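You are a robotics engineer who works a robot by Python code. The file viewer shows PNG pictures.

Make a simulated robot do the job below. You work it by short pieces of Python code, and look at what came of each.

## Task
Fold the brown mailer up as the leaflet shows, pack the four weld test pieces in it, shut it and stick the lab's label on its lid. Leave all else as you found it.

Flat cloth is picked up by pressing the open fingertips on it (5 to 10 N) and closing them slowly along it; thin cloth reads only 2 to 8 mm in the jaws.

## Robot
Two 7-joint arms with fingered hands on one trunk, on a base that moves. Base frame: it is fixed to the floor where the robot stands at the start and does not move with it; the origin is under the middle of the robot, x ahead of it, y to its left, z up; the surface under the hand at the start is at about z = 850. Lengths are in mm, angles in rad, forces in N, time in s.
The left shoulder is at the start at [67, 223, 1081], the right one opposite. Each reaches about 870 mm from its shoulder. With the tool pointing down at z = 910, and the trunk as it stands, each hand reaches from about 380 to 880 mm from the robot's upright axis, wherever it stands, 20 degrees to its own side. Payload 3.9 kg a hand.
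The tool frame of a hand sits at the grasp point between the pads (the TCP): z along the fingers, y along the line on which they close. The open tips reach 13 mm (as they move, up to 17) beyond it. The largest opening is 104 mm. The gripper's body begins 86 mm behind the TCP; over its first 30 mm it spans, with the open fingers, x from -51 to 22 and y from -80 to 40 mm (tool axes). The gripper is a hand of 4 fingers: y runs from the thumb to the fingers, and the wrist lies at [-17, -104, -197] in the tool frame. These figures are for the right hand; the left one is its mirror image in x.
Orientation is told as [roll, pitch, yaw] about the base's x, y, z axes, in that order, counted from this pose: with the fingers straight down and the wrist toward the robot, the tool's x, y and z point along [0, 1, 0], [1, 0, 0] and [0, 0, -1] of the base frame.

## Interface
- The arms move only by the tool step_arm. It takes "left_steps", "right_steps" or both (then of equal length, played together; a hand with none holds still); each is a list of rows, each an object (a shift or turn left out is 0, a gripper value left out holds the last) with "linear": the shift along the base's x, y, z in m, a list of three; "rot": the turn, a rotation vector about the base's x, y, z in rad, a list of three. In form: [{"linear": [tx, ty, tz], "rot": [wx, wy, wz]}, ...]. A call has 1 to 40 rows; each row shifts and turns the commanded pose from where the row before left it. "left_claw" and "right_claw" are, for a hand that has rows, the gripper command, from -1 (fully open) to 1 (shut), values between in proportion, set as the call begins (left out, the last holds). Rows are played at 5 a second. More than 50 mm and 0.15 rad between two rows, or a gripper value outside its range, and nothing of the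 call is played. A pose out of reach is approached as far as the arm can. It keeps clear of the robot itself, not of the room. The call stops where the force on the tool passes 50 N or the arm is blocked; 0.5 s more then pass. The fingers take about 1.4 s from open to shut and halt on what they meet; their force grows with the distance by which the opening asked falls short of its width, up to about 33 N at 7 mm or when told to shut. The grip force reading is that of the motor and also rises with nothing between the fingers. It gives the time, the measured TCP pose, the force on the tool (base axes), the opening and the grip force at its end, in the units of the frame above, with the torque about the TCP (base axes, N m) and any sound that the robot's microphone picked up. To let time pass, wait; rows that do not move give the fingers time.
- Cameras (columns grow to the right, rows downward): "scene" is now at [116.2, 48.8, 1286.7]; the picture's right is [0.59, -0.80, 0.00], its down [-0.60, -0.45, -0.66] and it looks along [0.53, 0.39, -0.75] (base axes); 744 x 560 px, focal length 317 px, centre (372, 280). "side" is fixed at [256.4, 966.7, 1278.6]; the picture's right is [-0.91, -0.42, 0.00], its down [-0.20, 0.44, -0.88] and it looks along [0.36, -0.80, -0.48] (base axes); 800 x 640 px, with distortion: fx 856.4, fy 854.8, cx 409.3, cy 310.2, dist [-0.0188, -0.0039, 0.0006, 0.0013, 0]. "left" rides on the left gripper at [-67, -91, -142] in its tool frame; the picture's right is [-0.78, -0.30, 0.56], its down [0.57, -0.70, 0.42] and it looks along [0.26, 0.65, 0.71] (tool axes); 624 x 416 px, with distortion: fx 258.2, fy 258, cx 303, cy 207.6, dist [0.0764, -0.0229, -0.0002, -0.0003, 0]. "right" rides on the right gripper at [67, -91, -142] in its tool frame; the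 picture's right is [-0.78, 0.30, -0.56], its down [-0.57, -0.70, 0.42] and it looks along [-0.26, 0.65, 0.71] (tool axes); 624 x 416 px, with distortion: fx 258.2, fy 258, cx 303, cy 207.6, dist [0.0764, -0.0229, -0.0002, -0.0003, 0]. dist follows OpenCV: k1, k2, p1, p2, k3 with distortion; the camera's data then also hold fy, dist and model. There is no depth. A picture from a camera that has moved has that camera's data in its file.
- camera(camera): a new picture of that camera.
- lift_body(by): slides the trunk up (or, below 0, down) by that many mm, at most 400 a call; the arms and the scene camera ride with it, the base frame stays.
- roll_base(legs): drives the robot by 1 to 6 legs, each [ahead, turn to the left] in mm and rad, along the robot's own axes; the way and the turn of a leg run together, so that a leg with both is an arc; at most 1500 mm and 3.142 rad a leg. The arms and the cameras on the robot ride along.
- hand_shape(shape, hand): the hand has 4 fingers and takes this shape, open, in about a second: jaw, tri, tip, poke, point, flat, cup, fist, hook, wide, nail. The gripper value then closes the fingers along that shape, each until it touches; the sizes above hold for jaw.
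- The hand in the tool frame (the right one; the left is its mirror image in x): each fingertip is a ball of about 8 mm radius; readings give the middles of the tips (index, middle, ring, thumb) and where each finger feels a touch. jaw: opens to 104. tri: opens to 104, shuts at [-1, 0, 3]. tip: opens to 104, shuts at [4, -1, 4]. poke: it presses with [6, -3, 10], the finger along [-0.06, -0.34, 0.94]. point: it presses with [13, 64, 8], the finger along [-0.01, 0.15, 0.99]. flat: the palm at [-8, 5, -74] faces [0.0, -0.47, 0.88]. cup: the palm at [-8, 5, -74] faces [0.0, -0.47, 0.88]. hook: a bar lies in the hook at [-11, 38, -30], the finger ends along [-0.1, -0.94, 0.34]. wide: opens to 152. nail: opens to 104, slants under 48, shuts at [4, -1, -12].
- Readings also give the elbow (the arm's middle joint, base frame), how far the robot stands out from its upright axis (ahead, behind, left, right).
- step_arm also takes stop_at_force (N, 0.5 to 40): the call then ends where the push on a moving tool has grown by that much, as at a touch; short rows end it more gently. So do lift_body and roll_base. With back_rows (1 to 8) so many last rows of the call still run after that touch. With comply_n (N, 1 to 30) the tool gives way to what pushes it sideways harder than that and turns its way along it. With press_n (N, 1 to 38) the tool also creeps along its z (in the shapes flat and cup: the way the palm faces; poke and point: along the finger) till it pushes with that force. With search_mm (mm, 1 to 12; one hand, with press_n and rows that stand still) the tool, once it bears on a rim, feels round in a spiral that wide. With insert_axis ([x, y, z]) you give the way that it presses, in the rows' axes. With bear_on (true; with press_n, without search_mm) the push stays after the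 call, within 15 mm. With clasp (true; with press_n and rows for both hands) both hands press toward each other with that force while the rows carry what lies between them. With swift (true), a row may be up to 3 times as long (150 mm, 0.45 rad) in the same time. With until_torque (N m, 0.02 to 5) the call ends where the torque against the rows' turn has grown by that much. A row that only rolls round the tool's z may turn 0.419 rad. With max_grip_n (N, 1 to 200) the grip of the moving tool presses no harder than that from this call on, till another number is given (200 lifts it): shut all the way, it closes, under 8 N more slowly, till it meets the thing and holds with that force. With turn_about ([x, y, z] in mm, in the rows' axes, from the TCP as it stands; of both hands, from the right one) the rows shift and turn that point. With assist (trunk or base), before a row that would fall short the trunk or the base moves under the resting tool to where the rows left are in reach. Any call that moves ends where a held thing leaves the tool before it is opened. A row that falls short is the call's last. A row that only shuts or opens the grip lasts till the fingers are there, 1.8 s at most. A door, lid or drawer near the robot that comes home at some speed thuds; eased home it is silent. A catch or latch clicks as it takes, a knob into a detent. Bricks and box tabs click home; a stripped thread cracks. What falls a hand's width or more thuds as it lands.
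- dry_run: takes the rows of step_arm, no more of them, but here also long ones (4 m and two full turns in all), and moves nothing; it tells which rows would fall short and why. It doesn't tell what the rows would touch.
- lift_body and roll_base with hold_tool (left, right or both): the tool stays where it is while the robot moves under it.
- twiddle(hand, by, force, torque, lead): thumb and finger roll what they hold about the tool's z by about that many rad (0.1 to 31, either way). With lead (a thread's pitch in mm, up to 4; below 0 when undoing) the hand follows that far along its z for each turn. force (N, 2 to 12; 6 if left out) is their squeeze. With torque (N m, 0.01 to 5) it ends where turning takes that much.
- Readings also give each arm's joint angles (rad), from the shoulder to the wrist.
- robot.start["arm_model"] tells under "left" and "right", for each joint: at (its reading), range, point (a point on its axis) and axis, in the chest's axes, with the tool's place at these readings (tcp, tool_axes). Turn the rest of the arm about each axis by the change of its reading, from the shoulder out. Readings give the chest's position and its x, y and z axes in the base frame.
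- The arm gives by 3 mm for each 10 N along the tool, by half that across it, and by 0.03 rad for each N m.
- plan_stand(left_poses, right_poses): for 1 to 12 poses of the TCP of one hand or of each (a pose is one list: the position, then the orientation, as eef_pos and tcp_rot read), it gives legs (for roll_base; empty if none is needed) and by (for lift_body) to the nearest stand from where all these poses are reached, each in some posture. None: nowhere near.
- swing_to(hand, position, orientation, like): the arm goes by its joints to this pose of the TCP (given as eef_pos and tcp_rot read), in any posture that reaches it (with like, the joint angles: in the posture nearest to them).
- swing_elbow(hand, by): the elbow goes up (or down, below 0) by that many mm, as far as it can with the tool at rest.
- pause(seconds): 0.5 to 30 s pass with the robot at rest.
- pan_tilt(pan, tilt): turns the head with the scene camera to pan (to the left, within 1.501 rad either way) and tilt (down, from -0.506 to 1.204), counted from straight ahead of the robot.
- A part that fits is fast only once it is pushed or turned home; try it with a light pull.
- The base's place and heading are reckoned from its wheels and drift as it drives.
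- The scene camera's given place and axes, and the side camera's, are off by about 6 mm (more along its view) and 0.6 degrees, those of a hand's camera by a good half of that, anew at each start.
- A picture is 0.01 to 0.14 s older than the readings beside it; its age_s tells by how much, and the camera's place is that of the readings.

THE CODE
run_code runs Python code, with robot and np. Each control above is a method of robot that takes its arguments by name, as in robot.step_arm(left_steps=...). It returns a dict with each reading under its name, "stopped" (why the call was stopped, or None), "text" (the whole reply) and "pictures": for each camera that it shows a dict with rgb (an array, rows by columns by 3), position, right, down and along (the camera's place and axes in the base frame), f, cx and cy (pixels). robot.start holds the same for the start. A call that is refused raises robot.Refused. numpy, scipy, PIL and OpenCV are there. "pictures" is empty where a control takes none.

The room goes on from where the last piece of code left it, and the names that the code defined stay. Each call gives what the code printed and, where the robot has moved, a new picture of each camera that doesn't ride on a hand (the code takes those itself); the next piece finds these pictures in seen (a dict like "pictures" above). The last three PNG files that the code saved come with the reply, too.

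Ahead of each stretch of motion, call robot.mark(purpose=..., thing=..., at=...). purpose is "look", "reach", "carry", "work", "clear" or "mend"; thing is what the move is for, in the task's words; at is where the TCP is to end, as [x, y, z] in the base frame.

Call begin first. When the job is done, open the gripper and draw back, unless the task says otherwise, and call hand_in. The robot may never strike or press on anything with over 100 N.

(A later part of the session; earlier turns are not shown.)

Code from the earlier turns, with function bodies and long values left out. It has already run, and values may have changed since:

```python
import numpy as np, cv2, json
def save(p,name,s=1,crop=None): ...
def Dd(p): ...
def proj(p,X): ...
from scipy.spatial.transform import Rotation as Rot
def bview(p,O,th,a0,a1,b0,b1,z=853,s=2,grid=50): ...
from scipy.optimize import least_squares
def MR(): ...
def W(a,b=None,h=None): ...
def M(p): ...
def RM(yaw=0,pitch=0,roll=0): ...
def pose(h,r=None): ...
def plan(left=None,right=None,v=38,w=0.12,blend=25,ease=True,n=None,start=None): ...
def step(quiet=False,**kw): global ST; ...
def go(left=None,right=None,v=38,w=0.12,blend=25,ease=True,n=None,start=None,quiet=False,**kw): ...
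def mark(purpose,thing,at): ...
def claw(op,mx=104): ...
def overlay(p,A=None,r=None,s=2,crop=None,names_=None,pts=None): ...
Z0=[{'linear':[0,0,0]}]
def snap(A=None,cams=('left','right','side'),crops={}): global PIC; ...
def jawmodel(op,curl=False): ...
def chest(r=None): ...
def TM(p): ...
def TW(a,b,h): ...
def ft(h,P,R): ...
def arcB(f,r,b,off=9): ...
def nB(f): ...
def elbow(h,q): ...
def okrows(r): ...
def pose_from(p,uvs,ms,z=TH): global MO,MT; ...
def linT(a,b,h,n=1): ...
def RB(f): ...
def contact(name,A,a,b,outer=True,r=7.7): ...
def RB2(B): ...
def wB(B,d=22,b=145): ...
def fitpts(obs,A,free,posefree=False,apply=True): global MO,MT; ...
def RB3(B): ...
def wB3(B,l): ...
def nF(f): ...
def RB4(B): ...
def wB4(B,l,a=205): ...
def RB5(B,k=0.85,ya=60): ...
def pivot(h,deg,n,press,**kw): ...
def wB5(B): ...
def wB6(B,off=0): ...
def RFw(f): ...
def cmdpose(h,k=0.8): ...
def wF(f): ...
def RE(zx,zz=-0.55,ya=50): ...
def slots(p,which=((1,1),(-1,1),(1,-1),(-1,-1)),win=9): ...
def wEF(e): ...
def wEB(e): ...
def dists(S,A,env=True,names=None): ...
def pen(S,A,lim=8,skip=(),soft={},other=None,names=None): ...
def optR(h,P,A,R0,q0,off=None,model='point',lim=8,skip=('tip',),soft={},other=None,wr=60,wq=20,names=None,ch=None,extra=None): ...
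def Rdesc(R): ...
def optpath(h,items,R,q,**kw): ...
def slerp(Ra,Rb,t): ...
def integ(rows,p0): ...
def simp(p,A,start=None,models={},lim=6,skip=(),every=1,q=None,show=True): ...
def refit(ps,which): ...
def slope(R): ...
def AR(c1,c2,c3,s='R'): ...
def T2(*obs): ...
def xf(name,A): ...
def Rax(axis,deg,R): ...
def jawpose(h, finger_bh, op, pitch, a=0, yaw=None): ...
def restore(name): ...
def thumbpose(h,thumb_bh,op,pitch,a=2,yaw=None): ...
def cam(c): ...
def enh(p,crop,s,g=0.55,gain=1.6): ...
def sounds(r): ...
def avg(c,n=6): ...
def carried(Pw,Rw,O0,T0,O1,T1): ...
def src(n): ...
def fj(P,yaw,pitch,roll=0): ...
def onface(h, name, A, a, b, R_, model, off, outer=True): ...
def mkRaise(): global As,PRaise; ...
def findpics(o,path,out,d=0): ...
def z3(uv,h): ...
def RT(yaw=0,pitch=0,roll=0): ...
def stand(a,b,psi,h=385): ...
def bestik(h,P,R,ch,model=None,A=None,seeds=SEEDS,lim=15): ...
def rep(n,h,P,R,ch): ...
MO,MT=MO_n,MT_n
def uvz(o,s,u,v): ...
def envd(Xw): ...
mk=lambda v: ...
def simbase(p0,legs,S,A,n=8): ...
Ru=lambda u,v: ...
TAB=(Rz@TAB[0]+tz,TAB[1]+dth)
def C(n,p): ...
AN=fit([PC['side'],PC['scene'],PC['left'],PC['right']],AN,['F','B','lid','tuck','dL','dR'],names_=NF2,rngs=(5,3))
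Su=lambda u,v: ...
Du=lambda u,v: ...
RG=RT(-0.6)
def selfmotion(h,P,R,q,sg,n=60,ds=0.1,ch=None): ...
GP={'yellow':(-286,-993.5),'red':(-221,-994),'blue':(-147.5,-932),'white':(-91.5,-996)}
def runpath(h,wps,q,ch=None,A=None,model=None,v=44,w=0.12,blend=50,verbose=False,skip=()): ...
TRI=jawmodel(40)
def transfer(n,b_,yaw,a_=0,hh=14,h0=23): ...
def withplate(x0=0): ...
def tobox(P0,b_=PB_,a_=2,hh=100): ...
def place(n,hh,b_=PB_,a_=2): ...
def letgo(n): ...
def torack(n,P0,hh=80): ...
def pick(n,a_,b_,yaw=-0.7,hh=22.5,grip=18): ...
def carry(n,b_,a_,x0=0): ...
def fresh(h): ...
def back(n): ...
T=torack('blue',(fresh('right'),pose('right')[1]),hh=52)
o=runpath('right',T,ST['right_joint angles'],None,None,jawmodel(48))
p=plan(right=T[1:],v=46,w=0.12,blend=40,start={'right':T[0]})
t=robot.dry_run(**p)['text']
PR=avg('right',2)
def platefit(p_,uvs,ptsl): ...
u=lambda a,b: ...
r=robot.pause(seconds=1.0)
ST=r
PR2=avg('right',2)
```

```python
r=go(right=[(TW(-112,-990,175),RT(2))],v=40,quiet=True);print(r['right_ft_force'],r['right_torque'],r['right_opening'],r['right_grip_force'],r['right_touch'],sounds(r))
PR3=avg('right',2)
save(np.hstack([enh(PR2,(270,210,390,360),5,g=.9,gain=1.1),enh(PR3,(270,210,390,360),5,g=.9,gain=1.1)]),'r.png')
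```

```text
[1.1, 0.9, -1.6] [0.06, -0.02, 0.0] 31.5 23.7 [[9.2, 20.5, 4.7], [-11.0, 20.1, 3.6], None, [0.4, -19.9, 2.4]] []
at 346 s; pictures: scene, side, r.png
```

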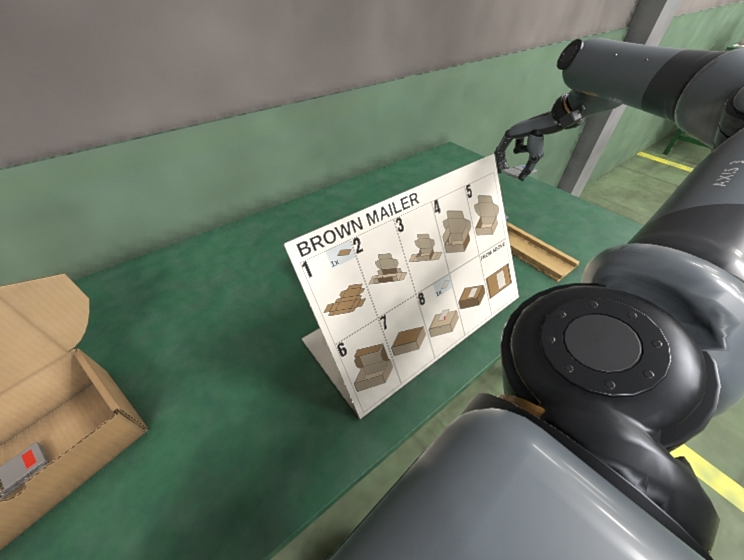

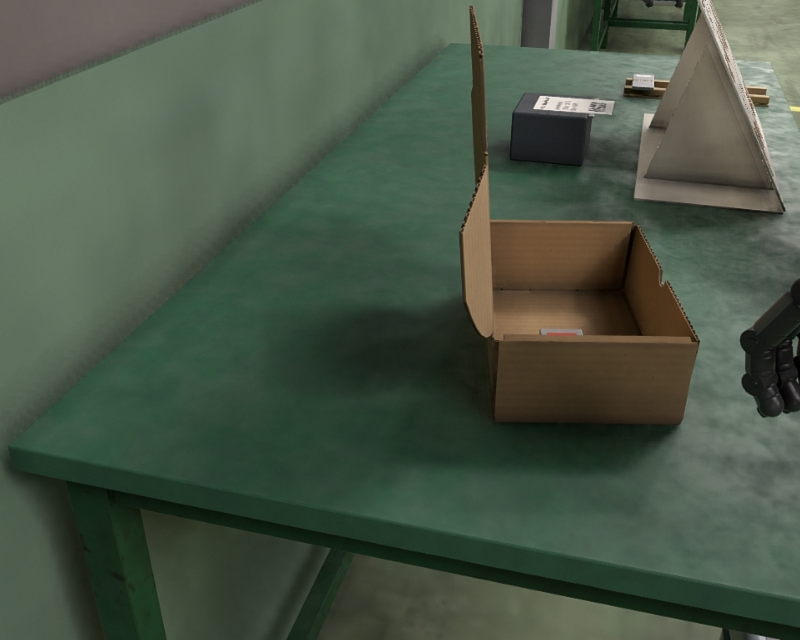

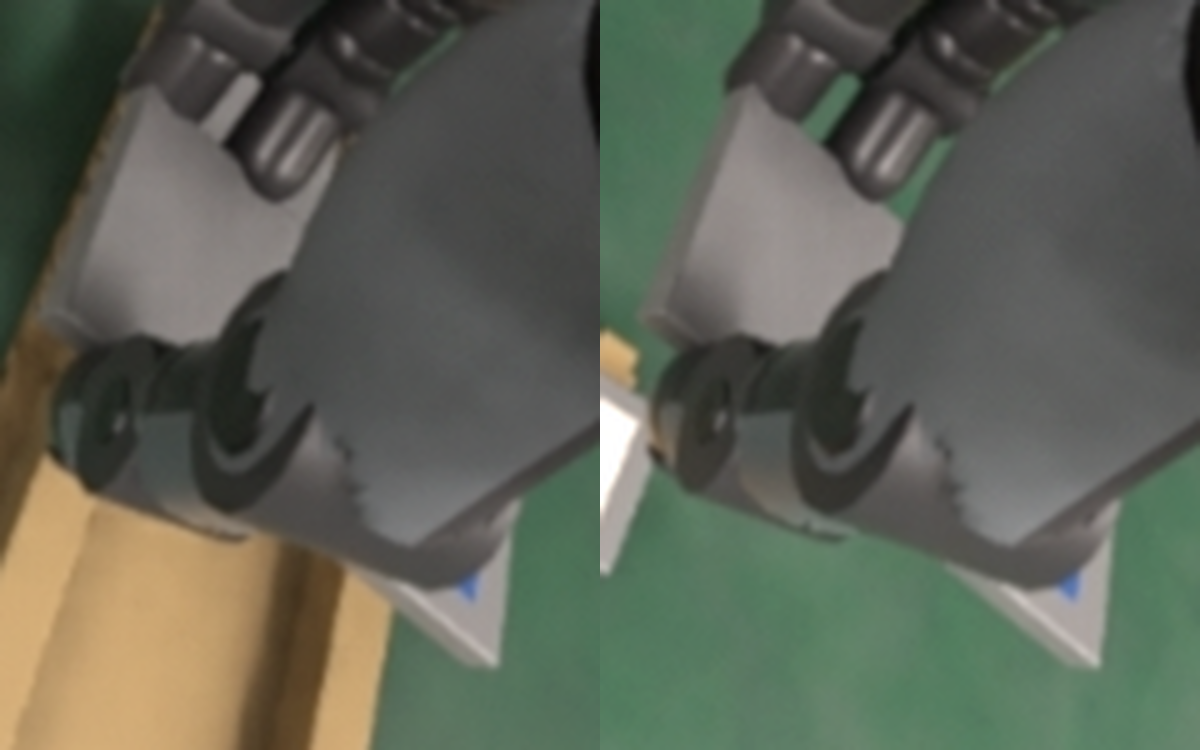

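```python
BLUE=dict(TRI);Rp=Rot.from_euler('y',11.5,degrees=True).as_matrix()
BLUE['plate']=np.array([list(Rp@[x,y,0]+[-36,1,12])+[3] for x in np.linspace(-48,48,9) for y in(-18,0,18)],float)
P0=pose('right')
T=[P0,(TW(-75,-985,312),RT(5)),(TW(-55,-780,332),RT(14)),(TW(-55,-430,330),RT(24)),(W(-8,5,200),RM(3)),(W(7,75,112),RM(0))]
o=runpath('right',T,ST['right_joint angles'],None,None,BLUE,v=40,blend=60);print(o[1:])
print(runpath('right',T[-3:]+[(W(7,75,22),RM(0))],[1.64,1.9,-1.16,2.28,1.81,-1.15,0.53],None,AN,BLUE,v=40,blend=40)[1:])
p=plan(right=T[1:],v=40,w=0.12,blend=60);t=robot.dry_run(**p)['text'];print(len(p['right_steps']),t[:30])
if t.startswith('every') and o[3][0]>30:
    r=step(quiet=True,**p);print('over',M(pose('right')[0]),r['right_ft_force'],r['right_opening'],r['right_touch'],sounds(r),TM(r['right_elbow']))
    snap(None,('right',));save(bview(PIC['right'],MO,MT,-50,50,-30,115,z=MO[2]+13.5,s=5,grid=10),'y.png')
```

```text
(0.08106166508611566, np.float64(0.19897338725476654), (66, ('thumb', 'leaflet'), 6), 33, np.float64(0.18828209766034987))
(0.6548792897343083, np.float64(0.20174792342883663), (17, ('index', 'sL'), 17), 18, np.float64(0.21777457750003237))
33 every row is in reach
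right fi
over [  8.4  75.2 115.1] [-0.5, -0.5, -1.9] 23.5 [[9.7, 25.2, 5.0], None, None, [1.0, -13.8, 3.3]] [] [-223.9 -312.1  367.5]
at 354 s; pictures: scene, side, right.png, y.png
```

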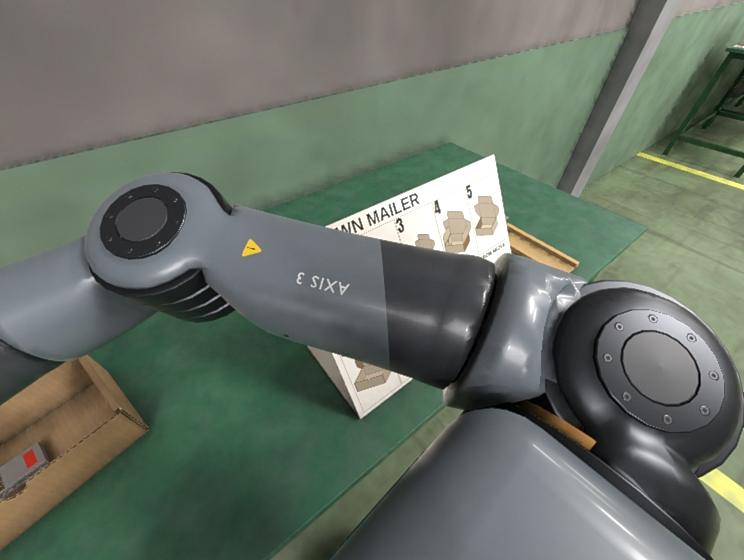

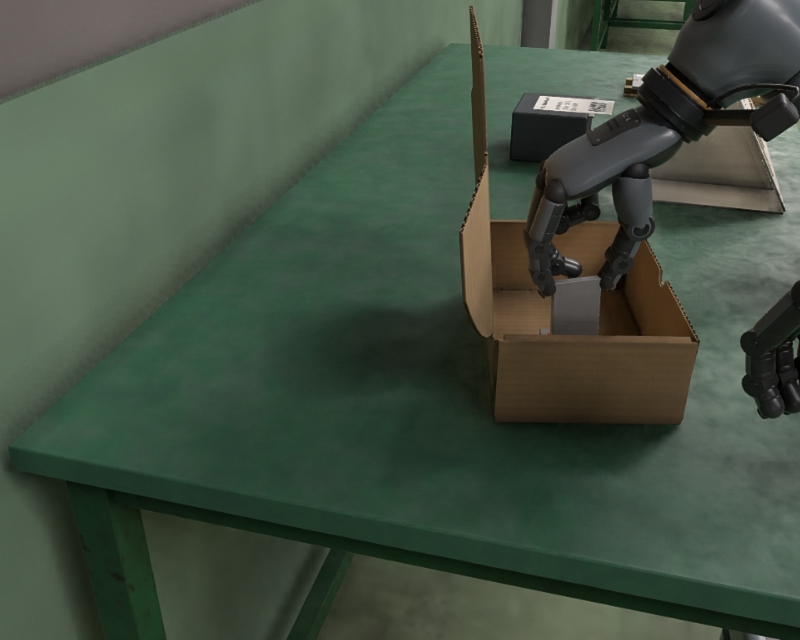

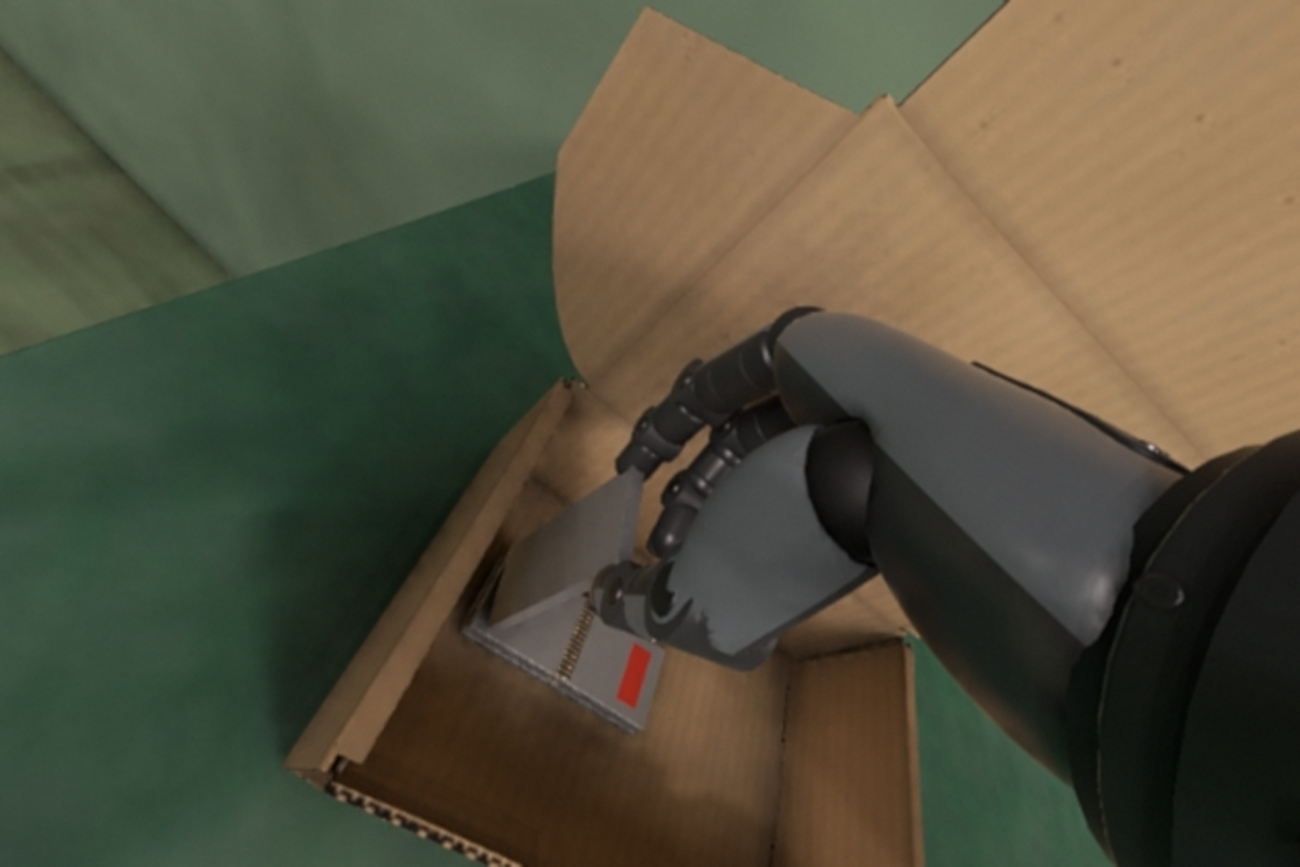

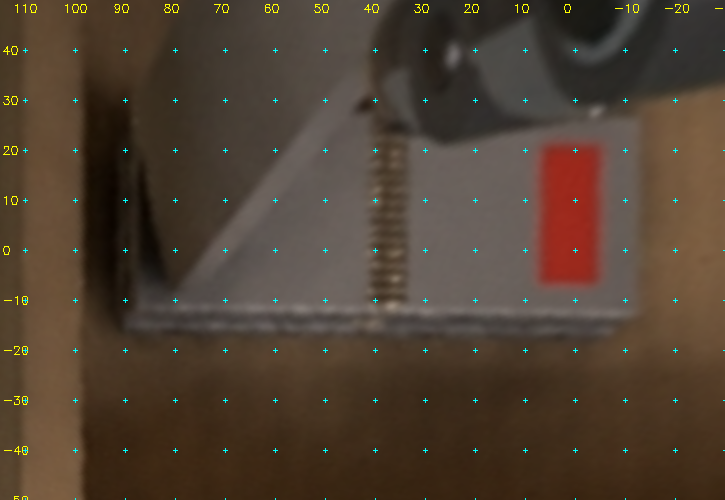

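```python
PA={c:avg(c,4) for c in('right','left','side')}
save(enh(PA['right'],(205,195,345,365),7,g=.8,gain=1.3),'r.png');save(enh(PA['side'],(520,240,640,350),8,g=.8,gain=1.2),'s.png');save(enh(PA['left'],(220,60,370,190),7,g=.8,gain=1.2),'l.png')
print(ST['right_fingertips'],ST['right_grip_force'],ST['right_joint angles'])
```

```text
[[8.5, 29.6, 5.7], [-11.3, 5.8, -2.3], [-29.4, -5.0, -63.7], [-0.2, -20.2, 1.4]] 23.4 [1.84, -0.054, -1.583, 1.157, 1.185, -1.211, 1.574]
at 354 s; pictures: r.png, s.png, l.png
```

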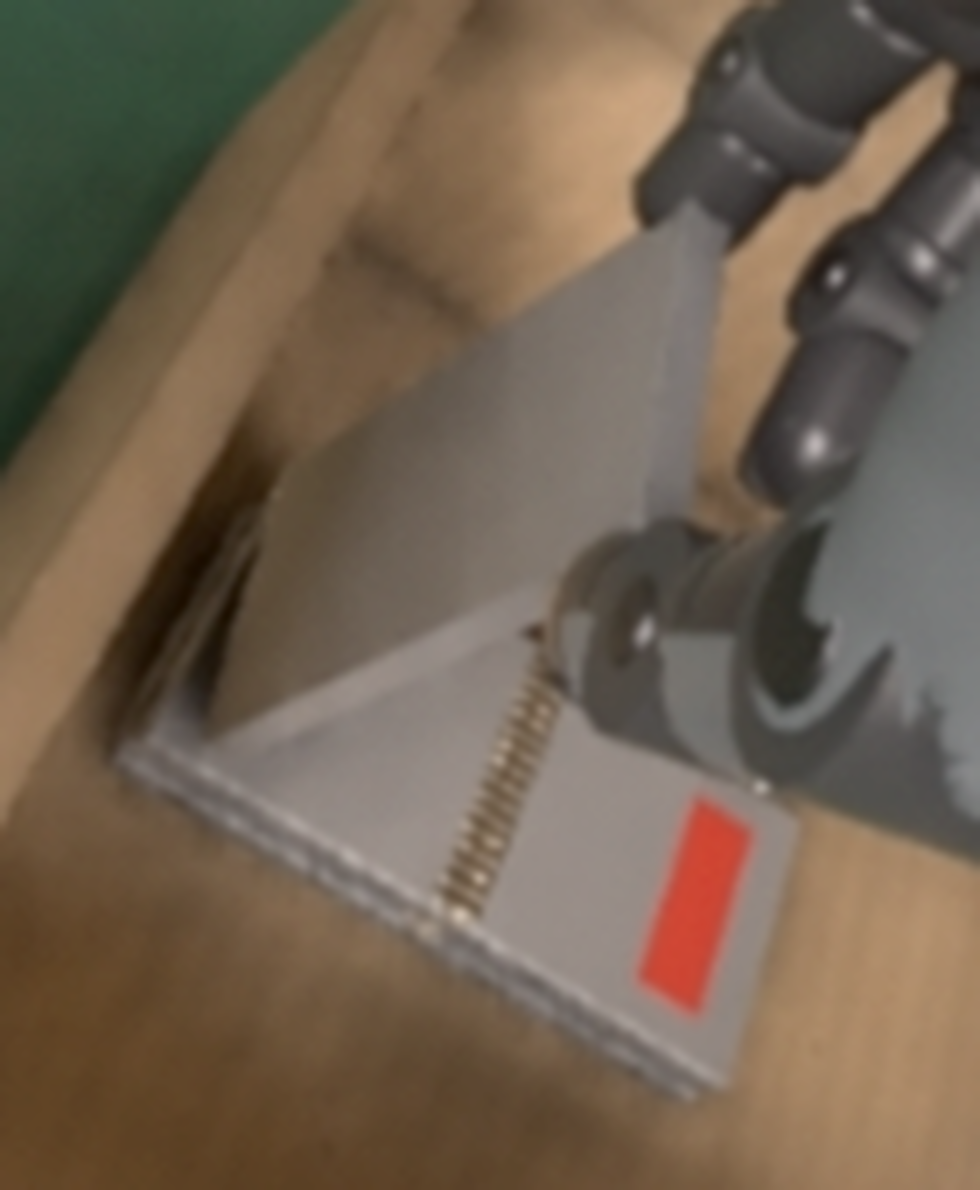

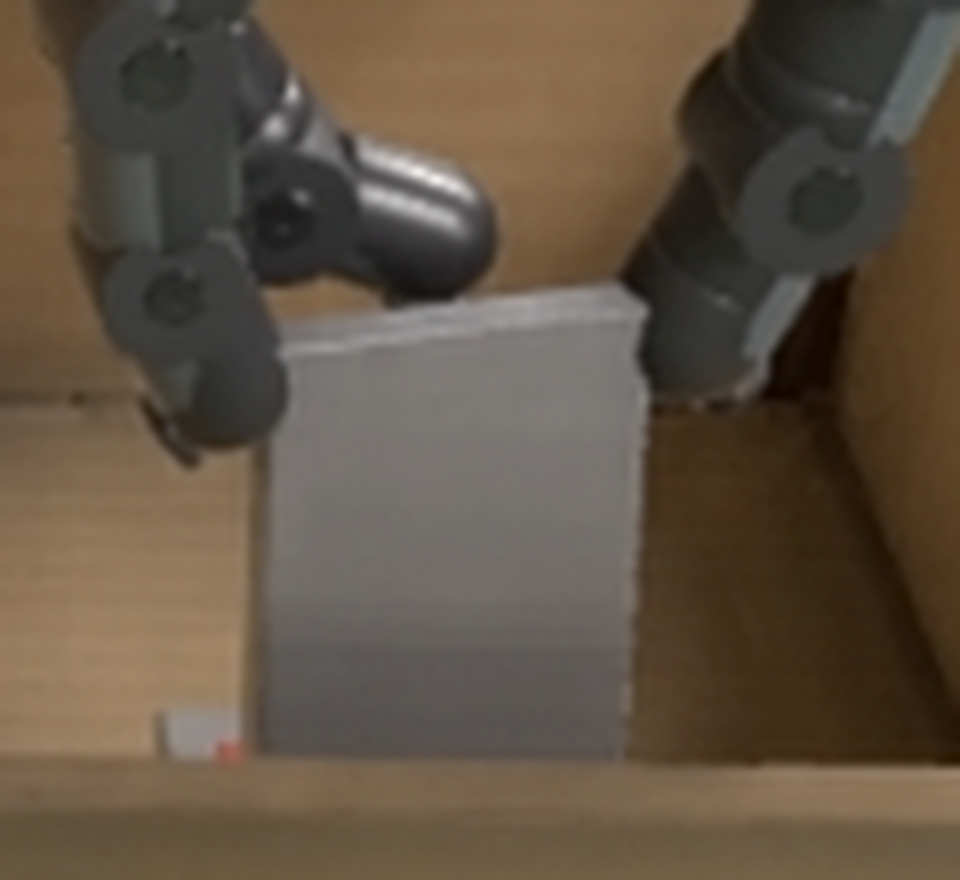

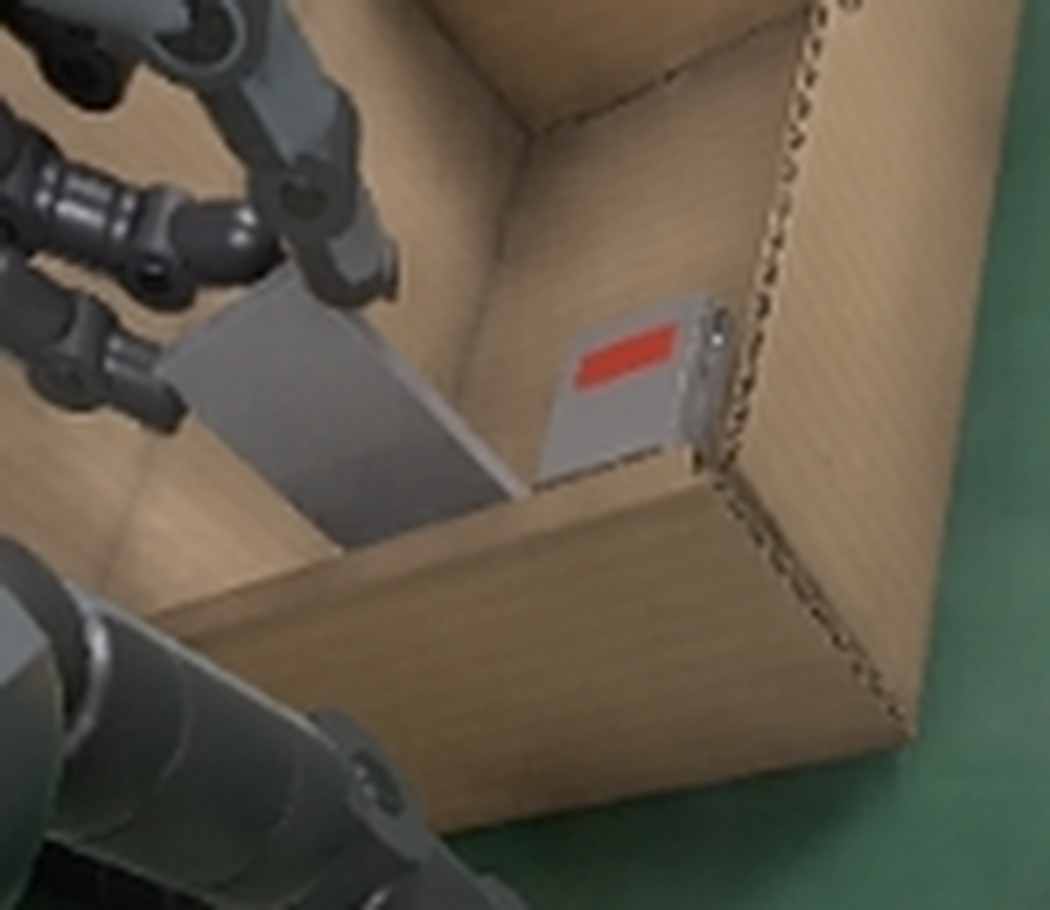

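```python
obs=[('right',uvz((205,195),7,690,200),(50,20,2.5)),('right',uvz((205,195),7,208,742),(-50,-20,2.5)),('right',uvz((205,195),7,285,470),(-50,20,2.5)),('side',uvz((520,240),8,643,312),(50,-20,2.5)),('side',uvz((520,240),8,618,285),(50,-20,-2.5)),('side',uvz((520,240),8,278,355),(50,20,2.5)),('left',uvz((220,60),7,157,372),(50,20,2.5))]
R00=np.array([[0,0,1.],[1,0,0],[0,1,0]]).T
def f(x):
    Rp=Rot.from_rotvec(x[:3]).as_matrix()@R00;return np.concatenate([proj(PA[c_],W(Rp@np.array(q_)+x[3:]))[0]-uv for c_,uv,q_ in obs])
s=least_squares(f,[0,0,0,12,80,65.]);Rp=Rot.from_rotvec(s.x[:3]).as_matrix()@R00;tp0=s.x[3:];print(s.fun.round(1),Rp.round(2),tp0)
cor={k:Rp@np.array(k)+tp0 for k in[(x,y,z) for x in(-50,50) for y in(-20,20) for z in(-2.5,2.5)]}
for k,v in cor.items(): print(k,v.round(1))
P0,R0_=pose('right');ci=M(P0+R0_@np.array([9.7,25.2,5.0]));ct=M(P0+R0_@np.array([1.0,-13.8,3.3]));print('contacts',ci,ct,(ci-tp0)@Rp,(ct-tp0)@Rp)
c,Rch=chest()
for dz in(0,40):
    ch=(c+[0,0,dz],Rch)
    for bb,yw in((-12,0),(0,0),(-12,-15),(-12,15)):
        o=runpath('right',[pose('right'),(W(8,20,90),RM(yw/2)),(W(6,bb,22),RM(yw))],ST['right_joint angles'],ch,None,None,v=20);print(dz,bb,yw,o[0].round(2),o[1:4])
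```

```text
[-1.2  0.7 -0.   0.2  0.2 -0.6 -0.1 -0.7  0.7  0.  -1.4 -0.9  0.6  0.6] [[ 0.   1.  -0.2]
 [-0.   0.2  1. ]
 [ 1.  -0.   0. ]] [13.4 80.9 62.3]
(-50, -20, -2.5) [-7.1 75.  12.9]
(-50, -20, 2.5) [-8.2 79.8 13. ]
(-50, 20, -2.5) [32.  83.4 11.8]
(-50, 20, 2.5) [30.9 88.2 11.9]
(50, -20, -2.5) [ -4.1  73.5 112.8]
(50, -20, 2.5) [ -5.2  78.4 112.9]
(50, 20, -2.5) [ 35.   81.9 111.7]
(50, 20, 2.5) [ 33.9  86.8 111.8]
contacts [ 33.6  85.  110. ] [ -5.4  76.1 111.8] [48.2 19.3  0.8] [ 49.  -20.7   0.2]
0 -12 0 [ 1.7  0.2 -1.8  1.5  1.  -1.1  1.8] (0.771304348912123, np.float64(0.3750137209662471), (42, ('upper', 'leaflet'), 8))
0 0 0 [ 1.7  0.1 -1.8  1.4  1.  -1.1  1.8] (0.5792301921497751, np.float64(0.3777695809266429), (47, ('upper', 'leaflet'), 7))
0 -12 -15 [ 1.7  0.1 -1.7  1.4  1.1 -1.3  1.9] (0.43502384028061897, np.float64(0.36823867590657616), (56, ('upper', 'leaflet'), 8))
0 -12 15 [ 1.6  0.2 -1.8  1.5  0.9 -0.9  1.5] (0.7503175643307728, np.float64(0.38178633196263745), (30, ('fore', 'leaflet'), 8))
40 -12 0 [ 1.6  0.1 -1.8  1.4  0.9 -1.1  1.8] (0.7361330260406134, np.float64(0.3360070768739416), (62, ('upper', 'leaflet'), 8))
40 0 0 [ 1.6  0.1 -1.8  1.4  0.9 -1.1  1.8] (0.5598851958035304, np.float64(0.33866669898268786), (66, ('upper', 'leaflet'), 7))
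40 -12 -15 [ 1.6  0.  -1.8  1.3  1.  -1.2  2. ] (0.4334591605710244, np.float64(0.32918241602277565), (74, ('upper', 'leaflet'), 8))
40 -12 15 [ 1.6  0.2 -1.8  1.4  0.9 -0.9  1.6] (0.7580535347833606, np.float64(0.34271041924917334), (48, ('fore', 'leaflet'), 8))
at 354 s; pictures: none, as the robot has not moved
```

```python
Pf=fresh('right')+MR()@[-0.4,0,1.3];print(M(Pf),M(P0))
piv=(cor[(-50,-20,-2.5)]+cor[(-50,20,-2.5)])/2;axp=np.array([0.978,0.208,0])
mid_t=np.array([5.35,5.7,4.15]);pm=M(Pf+R0_@mid_t);v0=pm-piv;print(piv,v0)
wps=[]
for th,cmp_,yw in((8,1.5,-1),(20,2,-3),(35,2,-5),(50,2,-7.5),(65,1.5,-10),(78,1,-11.5),(88.5,0,-12)):
    v=Rot.from_rotvec(axp*np.radians(th)).apply(v0*(1-cmp_/98));v=Rot.from_euler('z',yw,degrees=True).apply(v);R_=Rax((0,0,1),yw,R0_)
    wps.append((W(piv+v)-R_@mid_t,R_));print(th,M(wps[-1][0]).round(1))
o=runpath('right',[(Pf,R0_)]+wps,ST['right_joint angles'],None,AN,TRI,v=15,blend=8,skip=('middle',));print(o)
p=plan(right=wps,v=14,blend=8,start={'right':(Pf,R0_)});t=robot.dry_run(**p)['text'];print(len(p['right_steps']),t[:30])
```

```text
[  8.2  76.  115.5] [  8.4  75.2 115.1]
[12.4 79.2 12.3] [ 1.4  2.2 99. ]
8 [ 10.7  62.7 113.3]
20 [ 13.2  43.3 108.2]
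35 [14.7 20.8 97. ]
50 [13.6  1.9 80.2]
65 [ 10.8 -12.6  59.4]
78 [  8.5 -20.4  38.7]
88.5 [  7.6 -23.8  21. ]
(array([ 1.7,  0.1, -1.8,  1.4,  1. , -1.2,  1.9]), 0.44563880313393167, np.float64(0.3642221705879202), (20, ('index', 'lid'), 5), 12, np.float64(0.045579296115650925))
13 every row is in reach
right fi
at 354 s; pictures: scene, side
```

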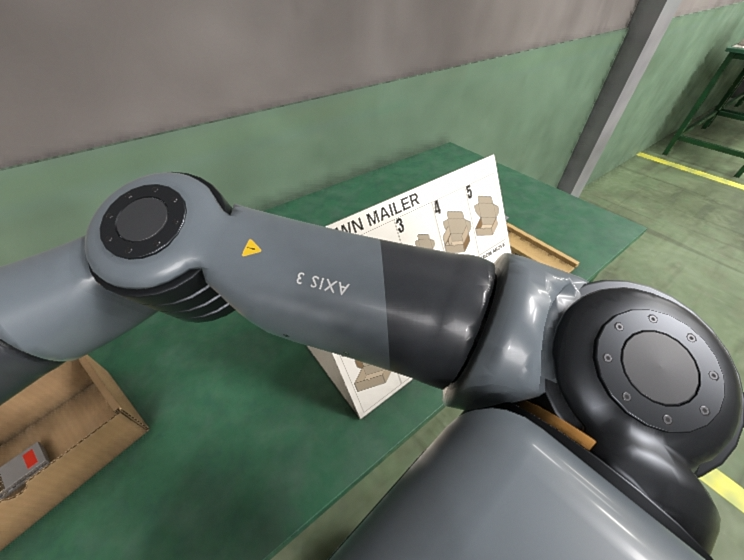

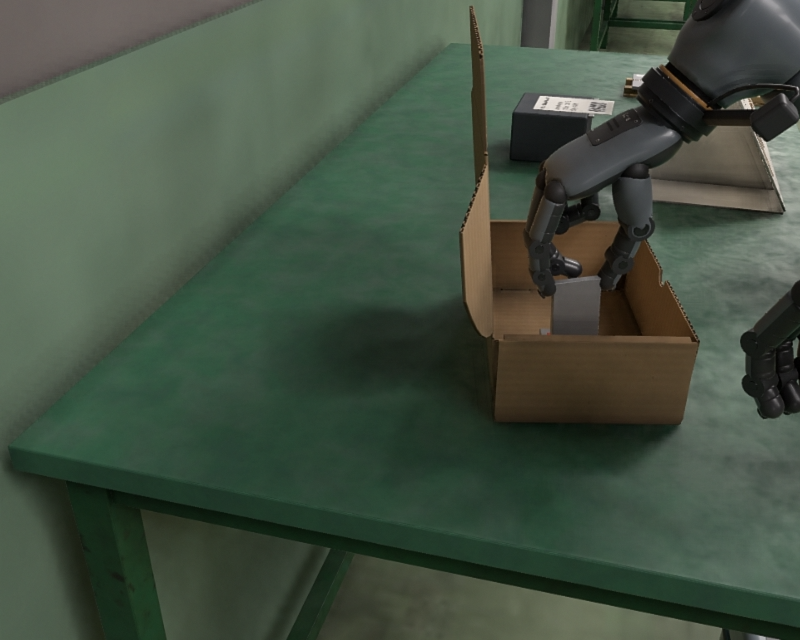

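```python
mark('mend','blue weld test piece, swung upright in the pinch',wps[-1][0])
p=plan(right=wps[:3],v=14,blend=8,start={'right':(Pf,R0_)})
r=step(quiet=True,**p);print(M(pose('right')[0]),r['right_ft_force'],r['right_opening'],r['right_touch'],sounds(r))
PA={c:avg(c,2) for c in('right','left','side')}
save(enh(PA['right'],(150,120,370,365),5,g=.8,gain=1.3),'r.png');save(enh(PA['left'],(200,40,380,200),6,g=.8,gain=1.2),'l.png')
```

```text
[13.4 20.1 97. ] [-0.9, -0.2, -0.9] 25.0 [[8.0, 21.6, 4.1], None, None, [2.6, -18.0, 2.6]] []
at 355 s; pictures: scene, side, r.png, l.png
```

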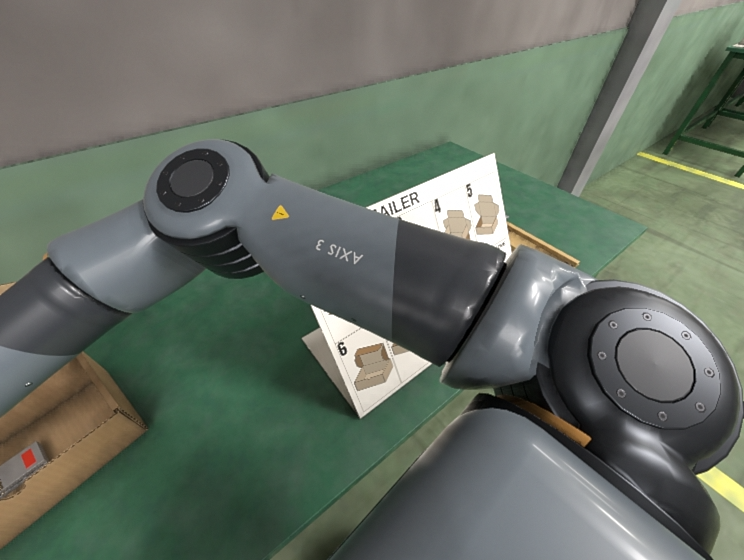

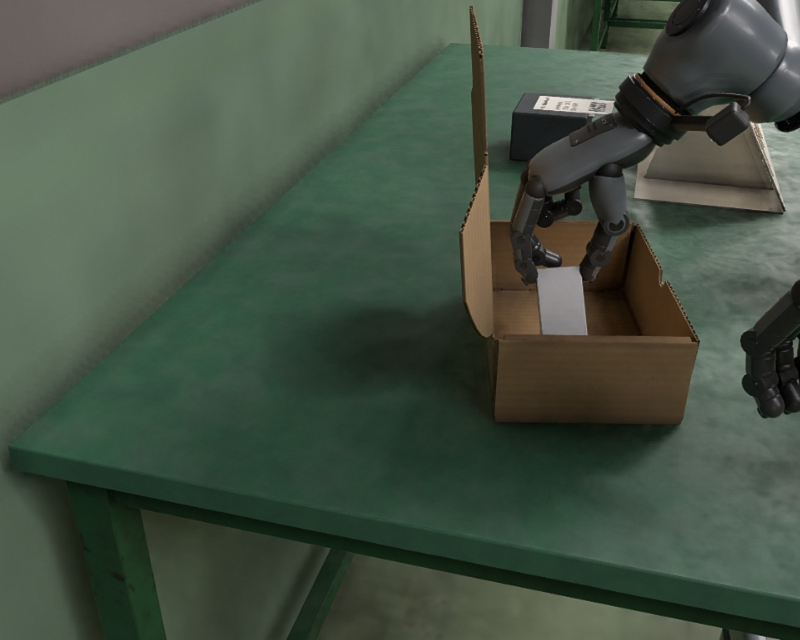

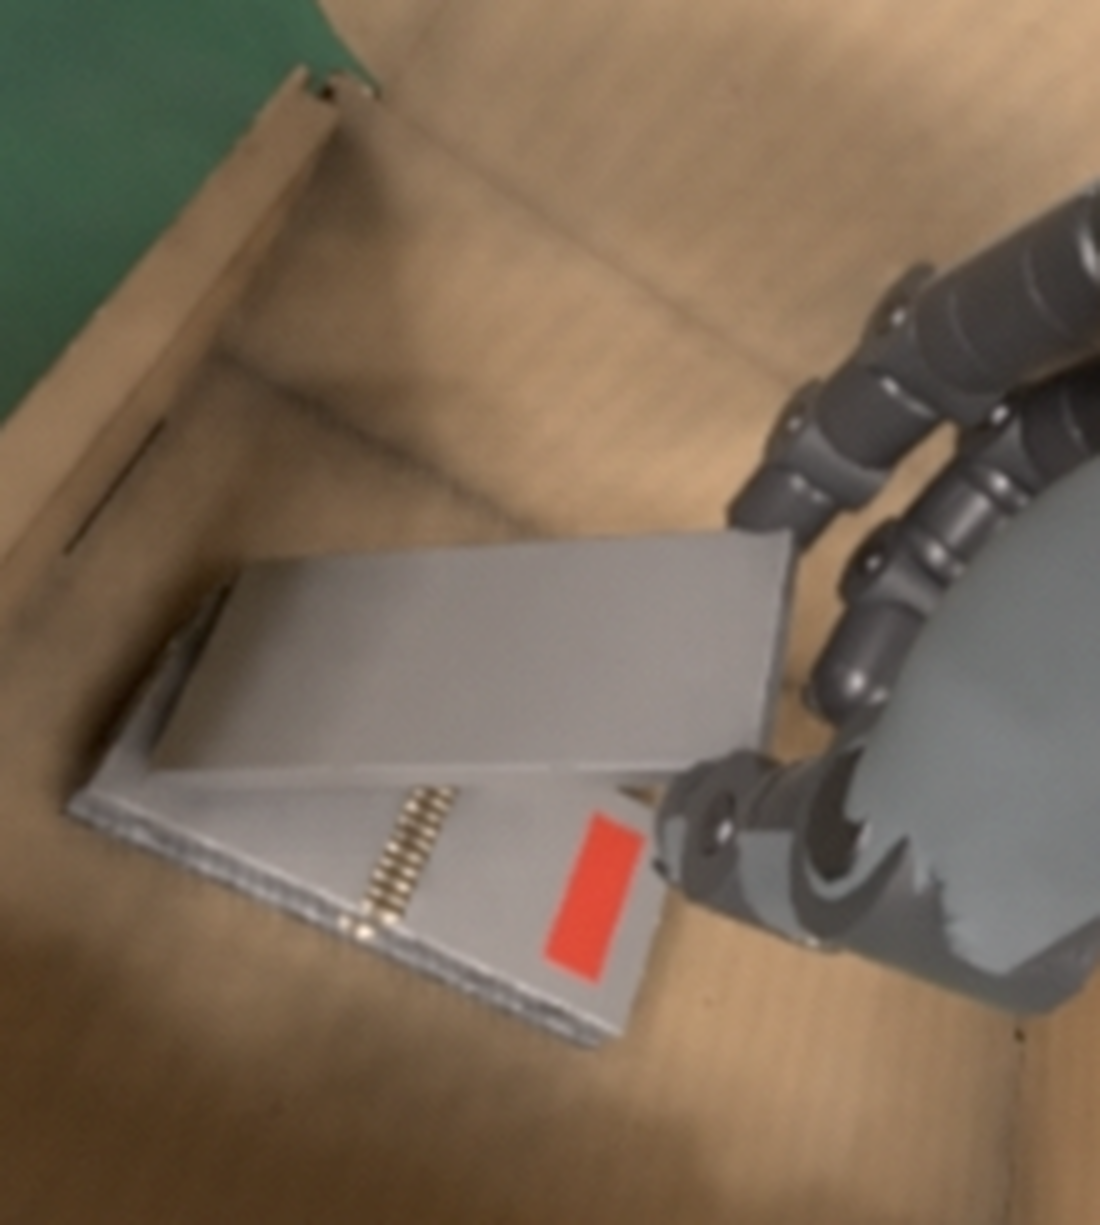

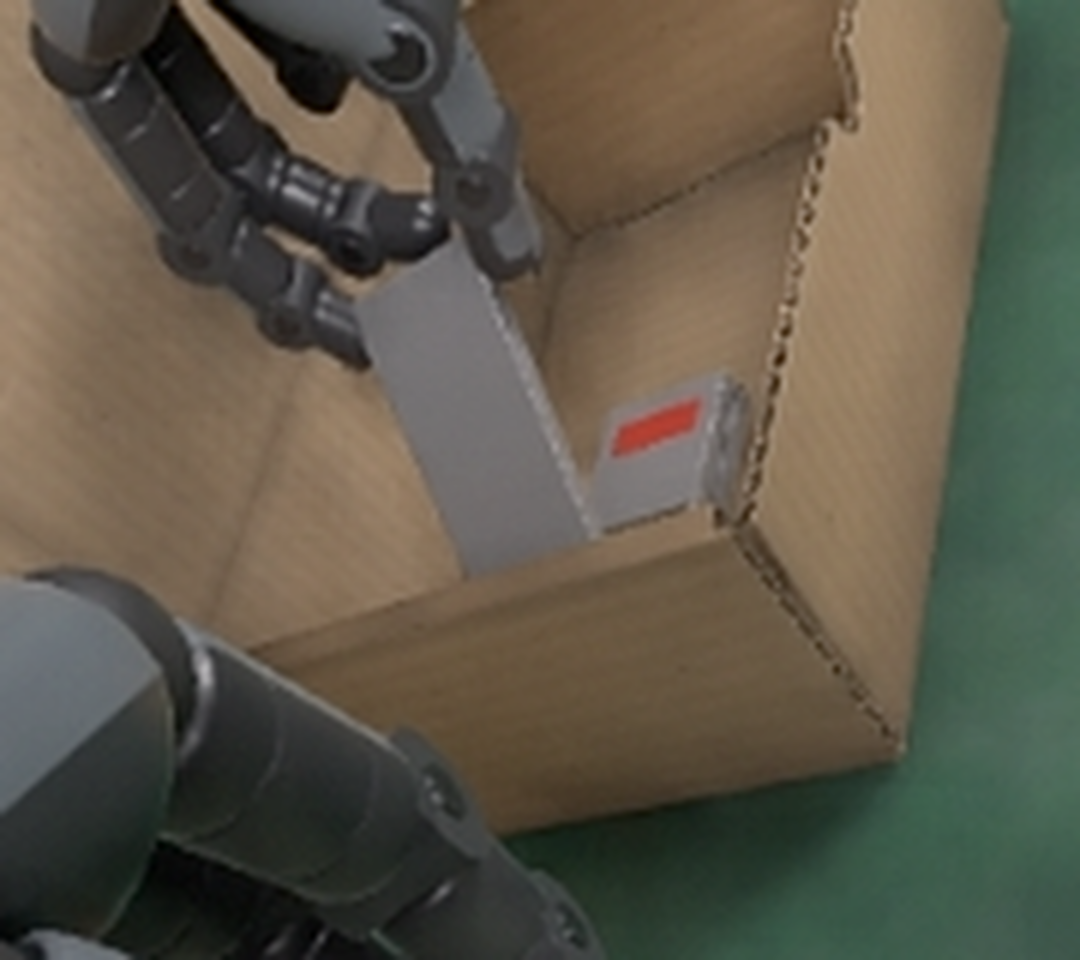

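```python
p=plan(right=wps[3:],v=15,blend=8,start={'right':wps[2]})
r=step(quiet=True,**p);print(M(pose('right')[0]),r['right_ft_force'],r['right_opening'],r['right_touch'],sounds(r))
pa=cam('right')
if not r['stopped']:
    mark('clear','blue weld test piece',pose('right')[0])
    r=step(right_steps=Z0*1,right_claw=claw(56),quiet=True);print('open',r['right_opening'],r['right_ft_force'],r.get('right_touch'),sounds(r))
PY=avg('right',2)
save(np.hstack([enh(pa,(120,60,370,330),3,g=.8,gain=1.3),enh(PY,(120,60,370,330),3,g=.8,gain=1.3)]),'r.png');save(bview(PY,MO,MT,-50,60,-40,115,z=MO[2]+19,s=5,grid=10),'y.png')
```

```text
[  6.8 -23.5  21. ] [-0.5, -0.8, 3.0] 23.3 [[8.3, 24.1, 4.8], None, None, [0.1, -14.6, 3.3]] []
open 56.0 [-0.8, 0.3, -0.5] None []
at 359 s; pictures: scene, side, r.png, y.png
```

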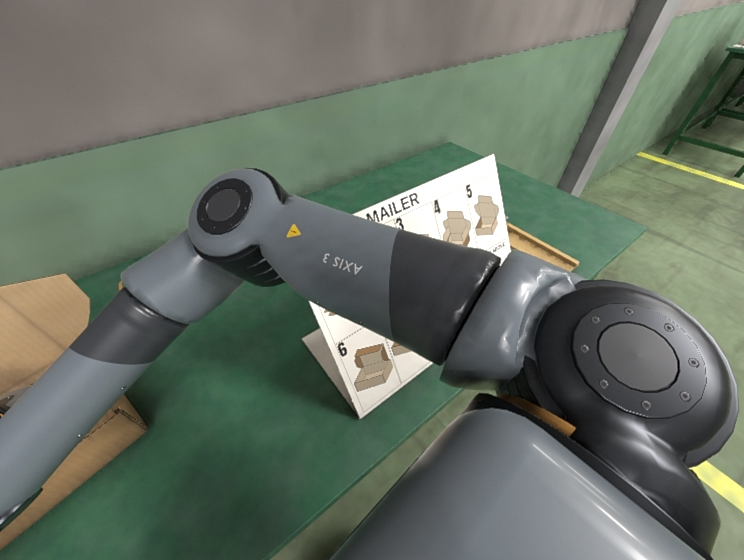

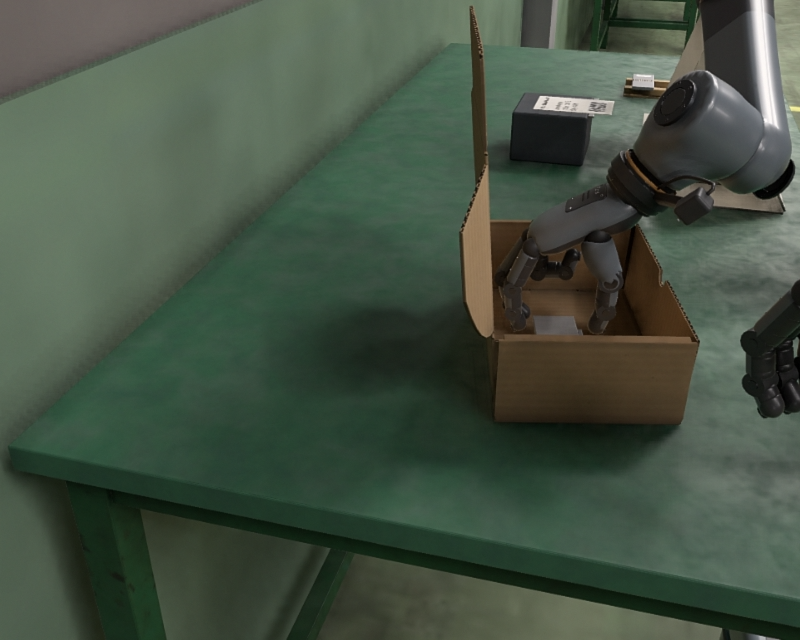

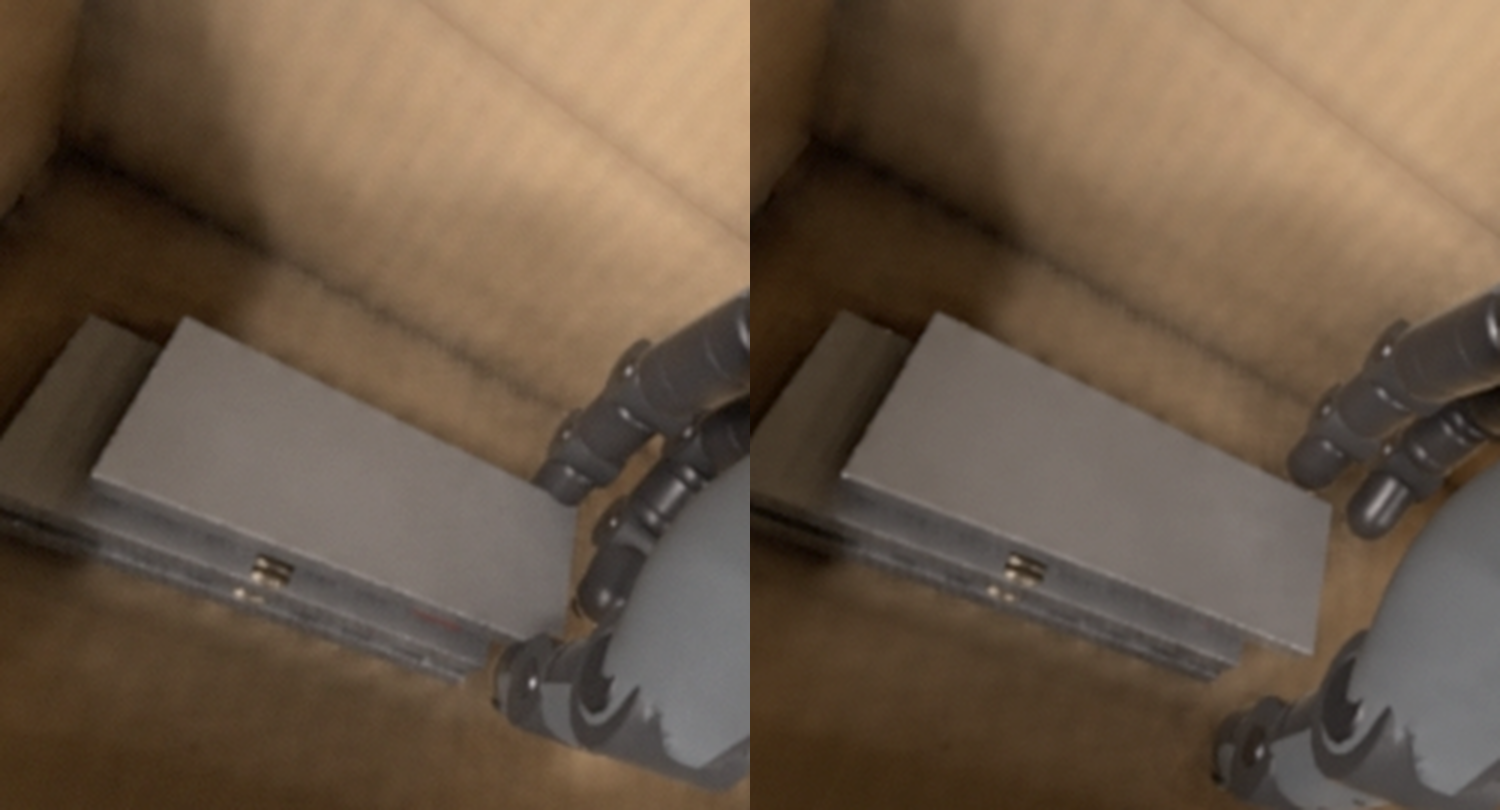

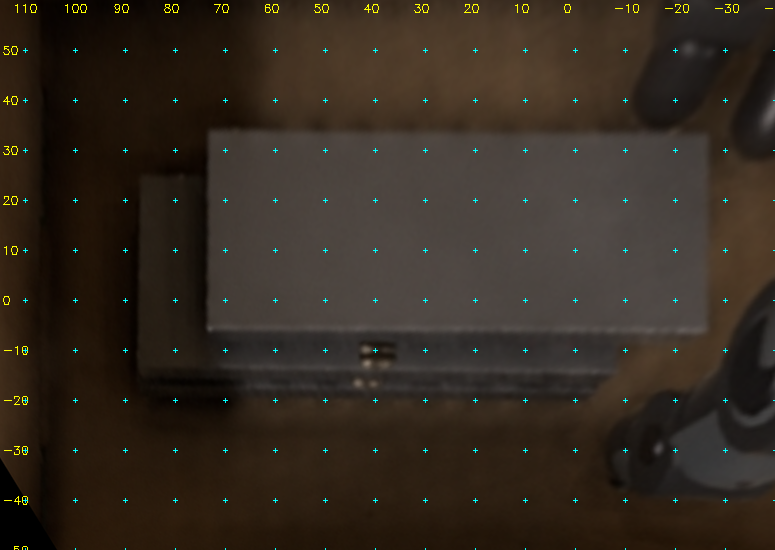

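```python
GP['white']=(-92.5,-996.5)
P0=pose('right')
T=[P0,(W(5,-24,105),RM(-8)),(W(-12,-85,200),RM(3)),(TW(-55,-440,320),RT(24)),(TW(-55,-780,322),RT(14)),(TW(-65,-975,290),RT(5)),(TW(*GP['white'],120),RG),(TW(*GP['white'],75),RG)]
o=runpath('right',T,ST['right_joint angles'],None,None,jawmodel(48),blend=40);print(o[1:],o[0].round(2))
o2=runpath('right',[T[-1],(TW(*GP['white'],22.5),RG)],o[0],None,None,TRI,v=20);print(o2[1:],o2[0].round(2))
o3=runpath('right',[(TW(*GP['white'],22.5),RG)]+tobox((TW(*GP['white'],78),RG),28,11)+[(W(11,28,27),RM(0))],o2[0],None,None,withplate(),blend=30);print(o3[1:],o3[0].round(2))
p=plan(right=T[1:],v=46,w=0.12,blend=40);t=robot.dry_run(right_steps=p['right_steps']+linT(0,0,-26.5,2))['text'];print(len(p['right_steps']),t[:130])
```

```text
(0.6947570648616472, np.float64(0.12851796532773108), (53, ('upper', 'leaflet'), 0), 32, np.float64(0.21655009040700235)) [ 1.3  1.8 -1.9  1.   2.7 -0.8 -0.9]
(0.5240700414325522, np.float64(0.03951872060116646), (53, ('cam', 'leaflet'), 3), 5, np.float64(0.1703346425083967)) [ 0.9  1.7 -1.6  0.9  2.8 -0.7 -1. ]
(0.7297250247851528, np.float64(0.09507946940365164), (45, ('upper', 'leaflet'), 33), 34, np.float64(0.3230719254368659)) [ 1.6  0.  -1.6  1.3  0.9 -1.2  1.7]
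30 every row is in reach
right fingertips at the last pose, as now bent (base frame): [[584.0, -685.0, 868.0], [587.0, -705.0, 868.0]
at 359 s; pictures: scene, side
```

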